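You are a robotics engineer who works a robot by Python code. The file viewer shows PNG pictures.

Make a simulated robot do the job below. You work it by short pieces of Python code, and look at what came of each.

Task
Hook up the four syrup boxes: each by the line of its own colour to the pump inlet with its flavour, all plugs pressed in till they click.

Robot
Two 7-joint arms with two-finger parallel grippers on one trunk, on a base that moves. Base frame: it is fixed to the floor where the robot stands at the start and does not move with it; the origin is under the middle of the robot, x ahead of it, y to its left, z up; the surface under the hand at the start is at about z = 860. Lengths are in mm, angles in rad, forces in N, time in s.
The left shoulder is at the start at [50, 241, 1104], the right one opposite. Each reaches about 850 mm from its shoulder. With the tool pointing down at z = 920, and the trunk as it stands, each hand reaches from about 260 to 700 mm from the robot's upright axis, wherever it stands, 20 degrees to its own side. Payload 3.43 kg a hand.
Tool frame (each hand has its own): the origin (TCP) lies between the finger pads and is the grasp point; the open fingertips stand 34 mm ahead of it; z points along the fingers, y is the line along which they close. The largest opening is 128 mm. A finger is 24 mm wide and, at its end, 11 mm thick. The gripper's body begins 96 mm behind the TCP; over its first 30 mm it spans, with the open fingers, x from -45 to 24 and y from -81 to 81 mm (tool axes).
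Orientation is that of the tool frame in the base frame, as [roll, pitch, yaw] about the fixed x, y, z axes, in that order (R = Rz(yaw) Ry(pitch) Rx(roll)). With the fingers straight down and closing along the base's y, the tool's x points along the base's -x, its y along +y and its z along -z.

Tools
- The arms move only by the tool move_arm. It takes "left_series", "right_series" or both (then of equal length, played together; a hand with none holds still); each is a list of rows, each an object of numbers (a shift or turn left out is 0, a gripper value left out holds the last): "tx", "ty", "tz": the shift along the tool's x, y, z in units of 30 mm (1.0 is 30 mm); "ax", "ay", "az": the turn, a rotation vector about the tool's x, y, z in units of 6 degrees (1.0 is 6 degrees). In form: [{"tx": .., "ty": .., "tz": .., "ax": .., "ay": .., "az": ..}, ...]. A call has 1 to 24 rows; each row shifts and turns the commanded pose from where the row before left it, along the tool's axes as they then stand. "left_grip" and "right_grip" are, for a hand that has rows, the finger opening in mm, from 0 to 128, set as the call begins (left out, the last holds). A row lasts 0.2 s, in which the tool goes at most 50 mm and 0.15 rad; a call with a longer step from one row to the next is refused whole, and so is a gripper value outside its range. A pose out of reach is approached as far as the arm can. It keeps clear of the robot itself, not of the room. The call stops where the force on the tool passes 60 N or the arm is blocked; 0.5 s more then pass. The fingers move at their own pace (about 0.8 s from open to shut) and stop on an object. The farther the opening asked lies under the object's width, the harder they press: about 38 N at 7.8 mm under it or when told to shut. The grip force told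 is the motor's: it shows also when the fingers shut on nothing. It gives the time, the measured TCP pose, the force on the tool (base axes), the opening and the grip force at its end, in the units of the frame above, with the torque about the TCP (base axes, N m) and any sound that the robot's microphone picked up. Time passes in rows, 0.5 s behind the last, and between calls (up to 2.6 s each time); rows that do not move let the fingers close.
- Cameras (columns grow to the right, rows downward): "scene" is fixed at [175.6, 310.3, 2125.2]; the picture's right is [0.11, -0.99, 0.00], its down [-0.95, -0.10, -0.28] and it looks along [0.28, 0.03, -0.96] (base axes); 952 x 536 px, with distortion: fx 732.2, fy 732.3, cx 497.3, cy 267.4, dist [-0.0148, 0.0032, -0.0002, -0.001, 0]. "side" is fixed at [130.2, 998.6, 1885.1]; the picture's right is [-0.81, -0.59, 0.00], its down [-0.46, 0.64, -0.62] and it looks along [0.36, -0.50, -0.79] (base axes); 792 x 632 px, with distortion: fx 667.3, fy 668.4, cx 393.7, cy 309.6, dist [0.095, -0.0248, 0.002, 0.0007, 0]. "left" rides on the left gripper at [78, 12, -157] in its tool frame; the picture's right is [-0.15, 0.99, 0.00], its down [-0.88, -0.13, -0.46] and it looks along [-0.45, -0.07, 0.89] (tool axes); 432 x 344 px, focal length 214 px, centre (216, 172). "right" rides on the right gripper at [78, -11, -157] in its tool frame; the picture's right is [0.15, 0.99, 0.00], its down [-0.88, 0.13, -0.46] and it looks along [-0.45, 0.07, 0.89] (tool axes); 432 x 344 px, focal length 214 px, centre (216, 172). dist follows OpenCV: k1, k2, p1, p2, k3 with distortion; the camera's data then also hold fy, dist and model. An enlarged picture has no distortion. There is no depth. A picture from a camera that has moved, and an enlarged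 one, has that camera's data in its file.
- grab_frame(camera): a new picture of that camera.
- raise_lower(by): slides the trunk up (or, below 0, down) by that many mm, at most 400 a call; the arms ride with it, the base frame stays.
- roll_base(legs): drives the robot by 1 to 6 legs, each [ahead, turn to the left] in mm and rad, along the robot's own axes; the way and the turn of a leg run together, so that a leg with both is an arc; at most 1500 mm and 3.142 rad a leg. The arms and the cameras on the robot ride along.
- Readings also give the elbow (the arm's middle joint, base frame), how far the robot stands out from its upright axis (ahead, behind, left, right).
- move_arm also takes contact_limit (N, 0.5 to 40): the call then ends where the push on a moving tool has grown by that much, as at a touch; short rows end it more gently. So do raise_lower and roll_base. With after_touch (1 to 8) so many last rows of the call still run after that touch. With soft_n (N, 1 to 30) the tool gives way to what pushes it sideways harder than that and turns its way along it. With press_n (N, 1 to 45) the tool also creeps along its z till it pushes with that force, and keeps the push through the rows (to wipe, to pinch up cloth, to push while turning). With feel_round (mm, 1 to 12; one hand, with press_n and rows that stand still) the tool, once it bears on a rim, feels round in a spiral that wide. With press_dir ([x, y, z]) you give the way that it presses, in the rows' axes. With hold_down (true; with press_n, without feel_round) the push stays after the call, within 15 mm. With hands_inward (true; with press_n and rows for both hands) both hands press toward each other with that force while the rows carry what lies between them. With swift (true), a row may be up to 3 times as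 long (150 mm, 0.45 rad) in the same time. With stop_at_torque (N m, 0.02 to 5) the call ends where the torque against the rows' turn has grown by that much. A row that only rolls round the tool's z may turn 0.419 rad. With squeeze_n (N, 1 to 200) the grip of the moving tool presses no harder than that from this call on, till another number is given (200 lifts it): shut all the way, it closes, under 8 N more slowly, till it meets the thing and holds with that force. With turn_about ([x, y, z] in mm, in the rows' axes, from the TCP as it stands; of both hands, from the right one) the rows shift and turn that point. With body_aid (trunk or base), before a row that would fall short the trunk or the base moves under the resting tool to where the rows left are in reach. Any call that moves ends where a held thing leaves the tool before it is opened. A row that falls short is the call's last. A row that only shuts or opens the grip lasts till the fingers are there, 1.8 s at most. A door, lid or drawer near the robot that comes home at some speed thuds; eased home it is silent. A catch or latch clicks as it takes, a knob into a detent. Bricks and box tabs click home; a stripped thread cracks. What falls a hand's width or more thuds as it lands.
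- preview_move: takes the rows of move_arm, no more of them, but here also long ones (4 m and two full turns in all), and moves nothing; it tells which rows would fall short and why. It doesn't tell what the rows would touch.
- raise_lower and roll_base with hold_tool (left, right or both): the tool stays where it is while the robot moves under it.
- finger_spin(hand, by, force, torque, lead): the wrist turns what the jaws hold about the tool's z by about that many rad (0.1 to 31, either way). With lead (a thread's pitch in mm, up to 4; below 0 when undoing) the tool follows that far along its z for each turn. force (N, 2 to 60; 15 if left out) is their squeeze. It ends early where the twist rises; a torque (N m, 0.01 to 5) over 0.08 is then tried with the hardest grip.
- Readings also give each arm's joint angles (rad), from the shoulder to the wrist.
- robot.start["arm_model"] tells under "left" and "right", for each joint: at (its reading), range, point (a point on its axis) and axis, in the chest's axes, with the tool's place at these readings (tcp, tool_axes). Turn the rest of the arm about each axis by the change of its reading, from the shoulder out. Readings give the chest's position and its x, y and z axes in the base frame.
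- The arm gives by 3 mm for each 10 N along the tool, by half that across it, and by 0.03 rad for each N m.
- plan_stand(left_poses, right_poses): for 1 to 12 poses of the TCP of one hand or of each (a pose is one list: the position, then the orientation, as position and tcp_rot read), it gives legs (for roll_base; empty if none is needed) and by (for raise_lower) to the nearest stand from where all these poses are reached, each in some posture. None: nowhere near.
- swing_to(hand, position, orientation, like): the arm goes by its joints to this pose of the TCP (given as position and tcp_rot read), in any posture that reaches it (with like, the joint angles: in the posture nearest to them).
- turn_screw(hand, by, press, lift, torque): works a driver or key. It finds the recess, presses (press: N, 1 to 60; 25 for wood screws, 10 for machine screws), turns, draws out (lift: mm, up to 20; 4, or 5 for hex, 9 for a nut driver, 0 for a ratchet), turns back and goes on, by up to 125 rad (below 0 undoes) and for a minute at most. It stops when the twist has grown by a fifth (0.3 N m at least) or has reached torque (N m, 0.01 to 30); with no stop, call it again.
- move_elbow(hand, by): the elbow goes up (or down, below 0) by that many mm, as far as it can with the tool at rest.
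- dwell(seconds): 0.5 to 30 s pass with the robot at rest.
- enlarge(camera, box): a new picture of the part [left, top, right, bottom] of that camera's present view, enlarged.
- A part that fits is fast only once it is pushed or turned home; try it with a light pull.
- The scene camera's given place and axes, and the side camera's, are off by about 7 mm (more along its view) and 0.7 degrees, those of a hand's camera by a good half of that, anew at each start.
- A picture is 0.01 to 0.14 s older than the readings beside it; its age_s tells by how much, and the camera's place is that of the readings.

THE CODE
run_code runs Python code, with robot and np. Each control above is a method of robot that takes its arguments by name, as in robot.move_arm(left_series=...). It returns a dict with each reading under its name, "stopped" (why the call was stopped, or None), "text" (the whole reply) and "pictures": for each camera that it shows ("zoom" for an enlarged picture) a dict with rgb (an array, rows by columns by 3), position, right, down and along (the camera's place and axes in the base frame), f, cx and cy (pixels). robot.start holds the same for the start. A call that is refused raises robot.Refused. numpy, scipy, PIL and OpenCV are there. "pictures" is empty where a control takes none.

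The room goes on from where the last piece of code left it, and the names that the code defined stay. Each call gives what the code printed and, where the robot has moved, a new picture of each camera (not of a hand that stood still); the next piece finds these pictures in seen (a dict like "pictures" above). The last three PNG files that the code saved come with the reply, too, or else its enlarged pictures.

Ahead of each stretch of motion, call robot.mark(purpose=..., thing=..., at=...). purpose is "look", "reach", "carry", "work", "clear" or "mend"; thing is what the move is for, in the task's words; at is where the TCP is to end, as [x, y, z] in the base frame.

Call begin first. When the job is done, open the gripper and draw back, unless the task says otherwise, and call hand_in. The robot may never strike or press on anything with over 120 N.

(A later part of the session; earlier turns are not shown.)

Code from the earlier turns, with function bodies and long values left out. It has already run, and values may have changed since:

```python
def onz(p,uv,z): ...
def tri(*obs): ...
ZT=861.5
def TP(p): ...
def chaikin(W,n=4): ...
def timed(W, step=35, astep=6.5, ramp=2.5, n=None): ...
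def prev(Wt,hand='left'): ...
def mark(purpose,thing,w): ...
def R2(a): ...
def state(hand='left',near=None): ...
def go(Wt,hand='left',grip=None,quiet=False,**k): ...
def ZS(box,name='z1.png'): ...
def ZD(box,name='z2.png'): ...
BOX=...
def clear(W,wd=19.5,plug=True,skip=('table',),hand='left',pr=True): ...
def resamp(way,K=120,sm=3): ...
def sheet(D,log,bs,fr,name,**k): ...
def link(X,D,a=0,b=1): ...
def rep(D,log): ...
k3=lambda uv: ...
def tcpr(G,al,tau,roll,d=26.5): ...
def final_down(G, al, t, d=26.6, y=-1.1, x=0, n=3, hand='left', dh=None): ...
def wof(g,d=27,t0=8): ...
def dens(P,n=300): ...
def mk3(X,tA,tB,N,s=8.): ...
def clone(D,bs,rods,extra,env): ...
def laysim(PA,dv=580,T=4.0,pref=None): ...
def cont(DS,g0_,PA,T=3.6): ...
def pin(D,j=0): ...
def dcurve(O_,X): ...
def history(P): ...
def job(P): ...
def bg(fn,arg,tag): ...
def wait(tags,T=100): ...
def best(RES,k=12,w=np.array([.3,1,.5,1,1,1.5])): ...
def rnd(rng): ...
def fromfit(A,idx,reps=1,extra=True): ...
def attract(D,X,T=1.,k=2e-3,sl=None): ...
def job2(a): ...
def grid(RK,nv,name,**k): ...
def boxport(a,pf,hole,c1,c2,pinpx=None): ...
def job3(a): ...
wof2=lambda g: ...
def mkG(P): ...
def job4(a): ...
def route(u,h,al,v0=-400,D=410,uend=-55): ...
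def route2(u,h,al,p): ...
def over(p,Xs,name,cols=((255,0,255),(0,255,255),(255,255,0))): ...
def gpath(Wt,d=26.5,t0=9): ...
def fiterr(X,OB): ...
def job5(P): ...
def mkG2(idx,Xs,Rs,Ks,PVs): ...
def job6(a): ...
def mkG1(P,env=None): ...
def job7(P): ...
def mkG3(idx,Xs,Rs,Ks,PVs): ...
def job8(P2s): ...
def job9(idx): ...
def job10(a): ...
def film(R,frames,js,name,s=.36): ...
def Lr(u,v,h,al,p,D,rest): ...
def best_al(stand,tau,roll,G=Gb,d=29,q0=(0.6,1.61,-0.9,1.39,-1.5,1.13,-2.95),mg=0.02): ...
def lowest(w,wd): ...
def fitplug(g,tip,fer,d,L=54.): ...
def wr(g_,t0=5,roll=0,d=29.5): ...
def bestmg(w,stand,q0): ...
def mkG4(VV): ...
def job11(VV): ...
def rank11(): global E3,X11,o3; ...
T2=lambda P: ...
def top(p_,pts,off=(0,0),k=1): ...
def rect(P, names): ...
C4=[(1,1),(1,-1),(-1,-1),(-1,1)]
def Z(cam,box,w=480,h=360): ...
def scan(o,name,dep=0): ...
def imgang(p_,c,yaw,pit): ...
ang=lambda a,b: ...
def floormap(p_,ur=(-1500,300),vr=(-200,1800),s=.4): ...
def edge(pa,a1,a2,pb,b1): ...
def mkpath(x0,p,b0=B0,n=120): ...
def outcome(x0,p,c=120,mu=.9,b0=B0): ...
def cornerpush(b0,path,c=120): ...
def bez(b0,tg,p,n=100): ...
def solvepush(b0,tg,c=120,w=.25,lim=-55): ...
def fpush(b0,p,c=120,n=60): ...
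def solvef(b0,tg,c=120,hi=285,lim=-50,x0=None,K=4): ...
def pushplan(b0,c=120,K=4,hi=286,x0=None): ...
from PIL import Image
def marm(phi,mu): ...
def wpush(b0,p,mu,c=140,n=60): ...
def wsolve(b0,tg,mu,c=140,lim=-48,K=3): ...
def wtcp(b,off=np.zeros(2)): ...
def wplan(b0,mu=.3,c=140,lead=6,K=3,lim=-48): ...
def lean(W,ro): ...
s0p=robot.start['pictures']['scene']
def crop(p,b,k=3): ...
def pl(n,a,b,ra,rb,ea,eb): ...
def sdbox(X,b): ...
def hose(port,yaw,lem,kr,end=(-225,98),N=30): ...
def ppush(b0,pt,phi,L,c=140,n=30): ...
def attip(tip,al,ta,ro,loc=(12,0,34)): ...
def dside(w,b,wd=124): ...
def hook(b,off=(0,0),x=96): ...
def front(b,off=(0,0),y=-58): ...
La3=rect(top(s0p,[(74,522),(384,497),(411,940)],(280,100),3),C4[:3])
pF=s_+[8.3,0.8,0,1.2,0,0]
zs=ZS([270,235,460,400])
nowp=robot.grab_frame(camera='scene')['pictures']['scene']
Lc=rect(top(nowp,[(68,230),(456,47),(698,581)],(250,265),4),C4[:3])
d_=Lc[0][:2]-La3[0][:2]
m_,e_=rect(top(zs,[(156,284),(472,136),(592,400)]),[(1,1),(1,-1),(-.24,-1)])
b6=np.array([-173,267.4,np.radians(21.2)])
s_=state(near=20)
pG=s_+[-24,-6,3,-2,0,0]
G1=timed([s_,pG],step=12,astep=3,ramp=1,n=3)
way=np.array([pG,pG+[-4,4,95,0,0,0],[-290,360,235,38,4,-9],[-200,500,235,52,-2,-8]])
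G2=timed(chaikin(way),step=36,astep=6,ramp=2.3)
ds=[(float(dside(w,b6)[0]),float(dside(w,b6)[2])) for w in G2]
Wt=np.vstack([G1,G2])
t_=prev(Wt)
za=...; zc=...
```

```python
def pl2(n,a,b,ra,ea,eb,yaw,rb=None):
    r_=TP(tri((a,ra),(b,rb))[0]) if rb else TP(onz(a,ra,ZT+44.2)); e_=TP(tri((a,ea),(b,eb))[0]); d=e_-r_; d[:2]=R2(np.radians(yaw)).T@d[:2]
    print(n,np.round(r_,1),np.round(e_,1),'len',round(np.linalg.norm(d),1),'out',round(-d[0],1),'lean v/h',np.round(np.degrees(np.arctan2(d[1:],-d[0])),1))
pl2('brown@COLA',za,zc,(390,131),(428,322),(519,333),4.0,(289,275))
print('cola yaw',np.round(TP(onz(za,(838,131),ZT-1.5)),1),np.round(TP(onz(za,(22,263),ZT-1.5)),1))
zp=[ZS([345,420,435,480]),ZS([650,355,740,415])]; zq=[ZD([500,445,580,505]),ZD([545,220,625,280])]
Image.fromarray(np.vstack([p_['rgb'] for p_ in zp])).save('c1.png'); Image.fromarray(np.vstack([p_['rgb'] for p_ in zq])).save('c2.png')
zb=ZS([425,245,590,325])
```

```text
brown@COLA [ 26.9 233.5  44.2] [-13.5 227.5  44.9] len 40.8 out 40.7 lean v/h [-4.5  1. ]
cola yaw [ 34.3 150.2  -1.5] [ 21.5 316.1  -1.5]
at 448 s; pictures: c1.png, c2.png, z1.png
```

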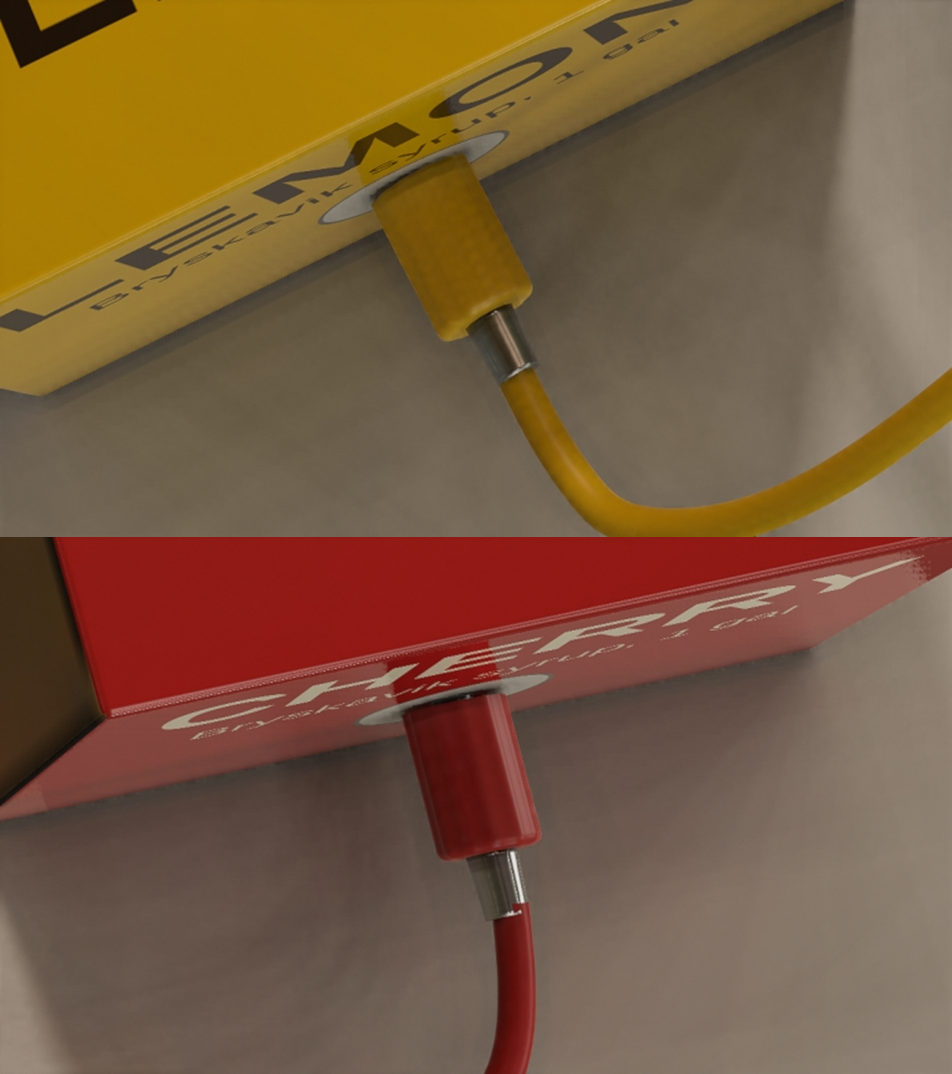

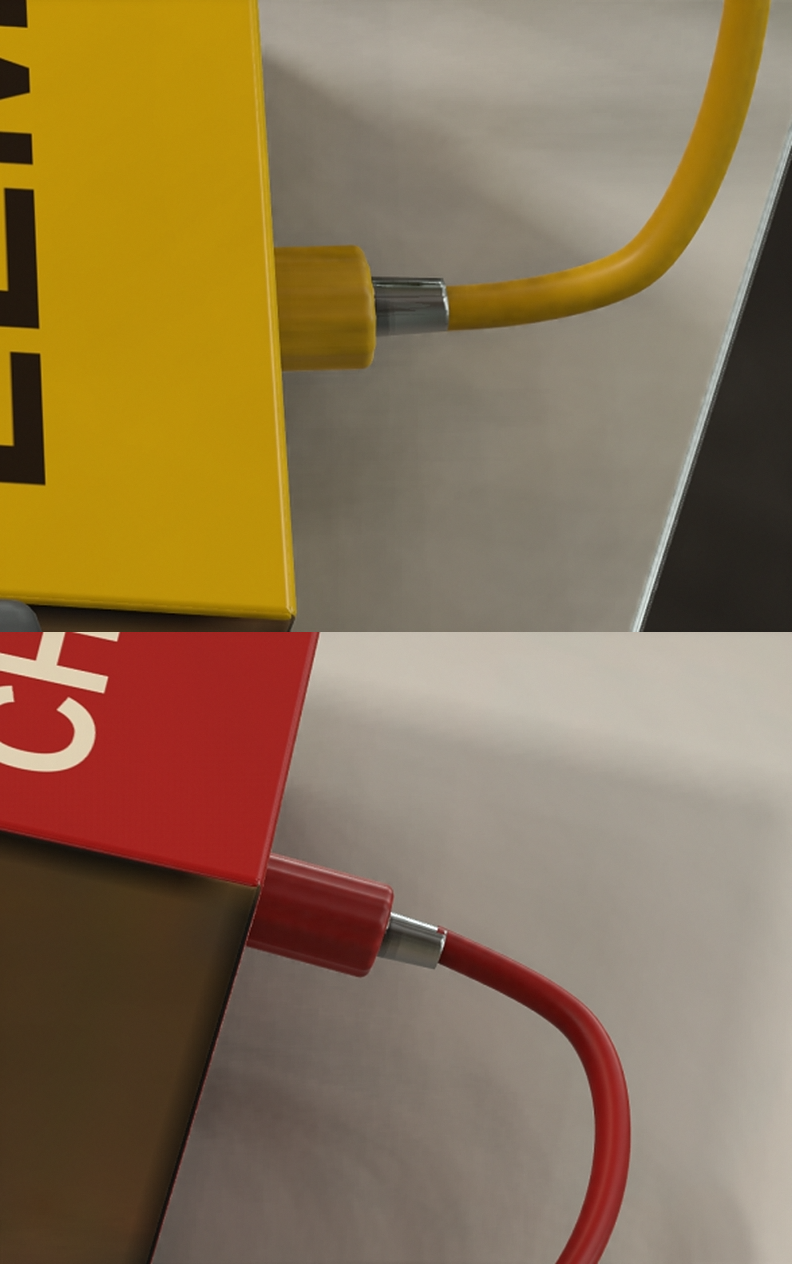

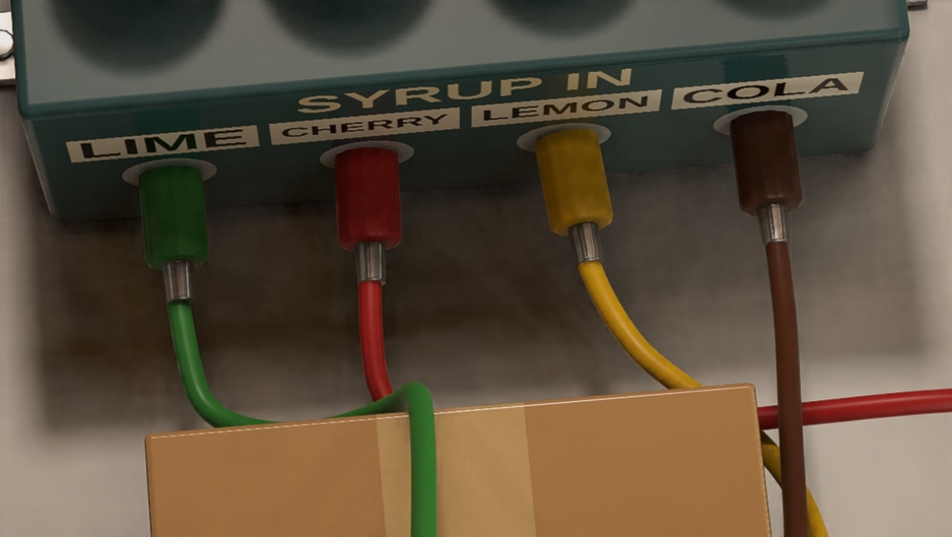

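```python
pl2('yellow@LEMON',zp[0],zq[0],(412,178),(519,372),(447,304),21.2)
pl2('red@CHERRY',zp[1],zq[1],(454,700-537),(505,912-537),(441,948-632),6.6)
nowp=robot.grab_frame(camera='scene')['pictures']['scene']
Image.fromarray(np.hstack([crop(s0p,[250,90,780,500],2)[:, :1060]])).save('a0.png'); Image.fromarray(crop(nowp,[250,90,780,500],2)).save('a1.png')
```

```text
yellow@LEMON [-283.8  224.8   44.2] [-320.8  206.6   47.1] len 41.3 out 41.0 lean v/h [-5.   4.1]
red@CHERRY [-222.  -294.6   44.2] [-262.1 -297.7   42.7] len 40.3 out 40.2 lean v/h [ 2.3 -2.1]
at 448 s; pictures: a0.png, a1.png
```

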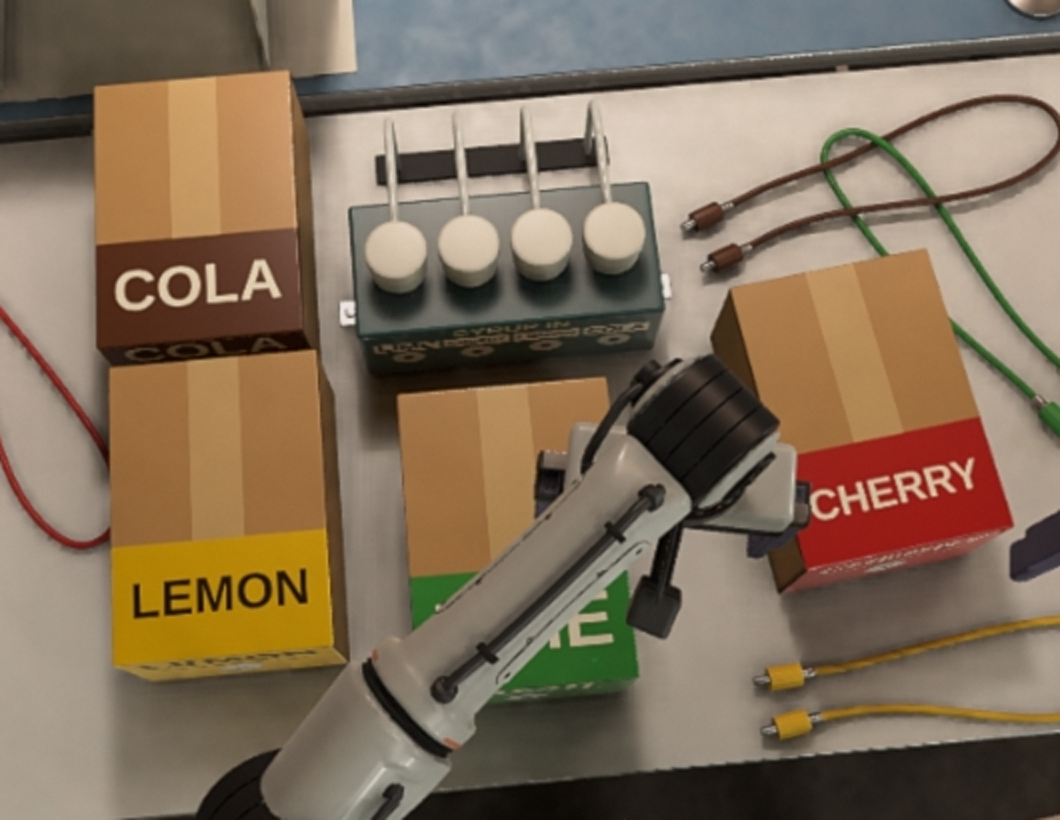

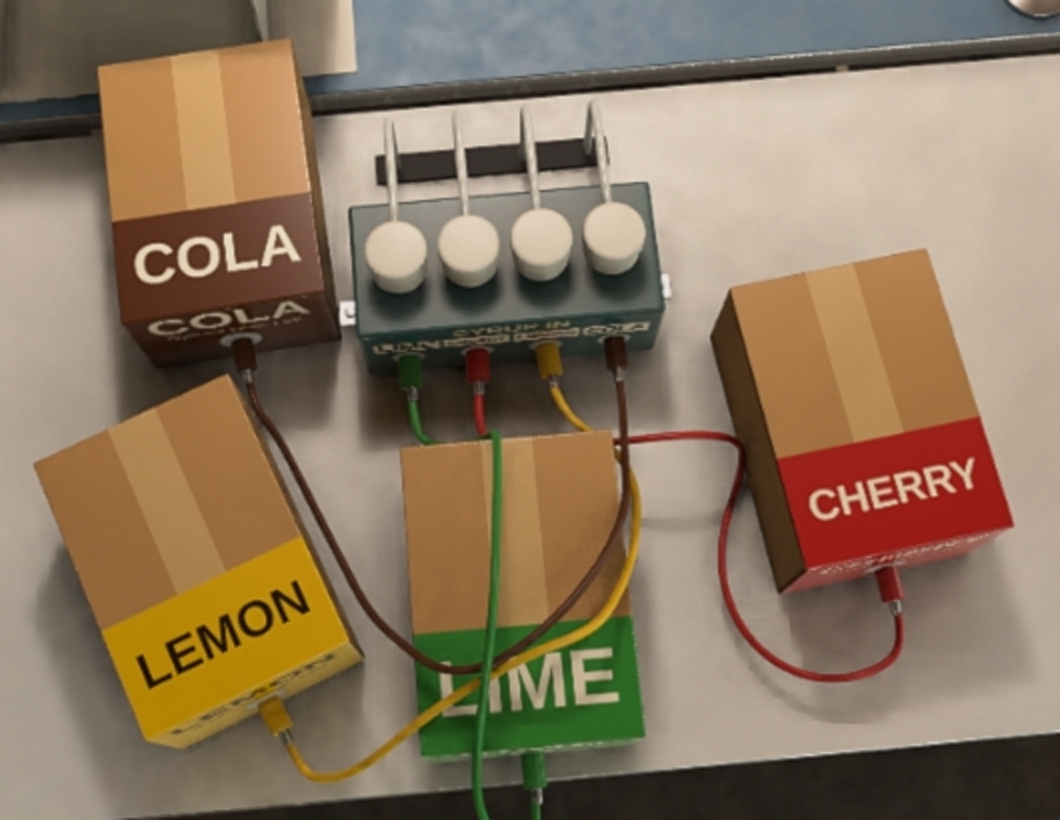

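Request:
hand_in()

```text
Handed in.
```

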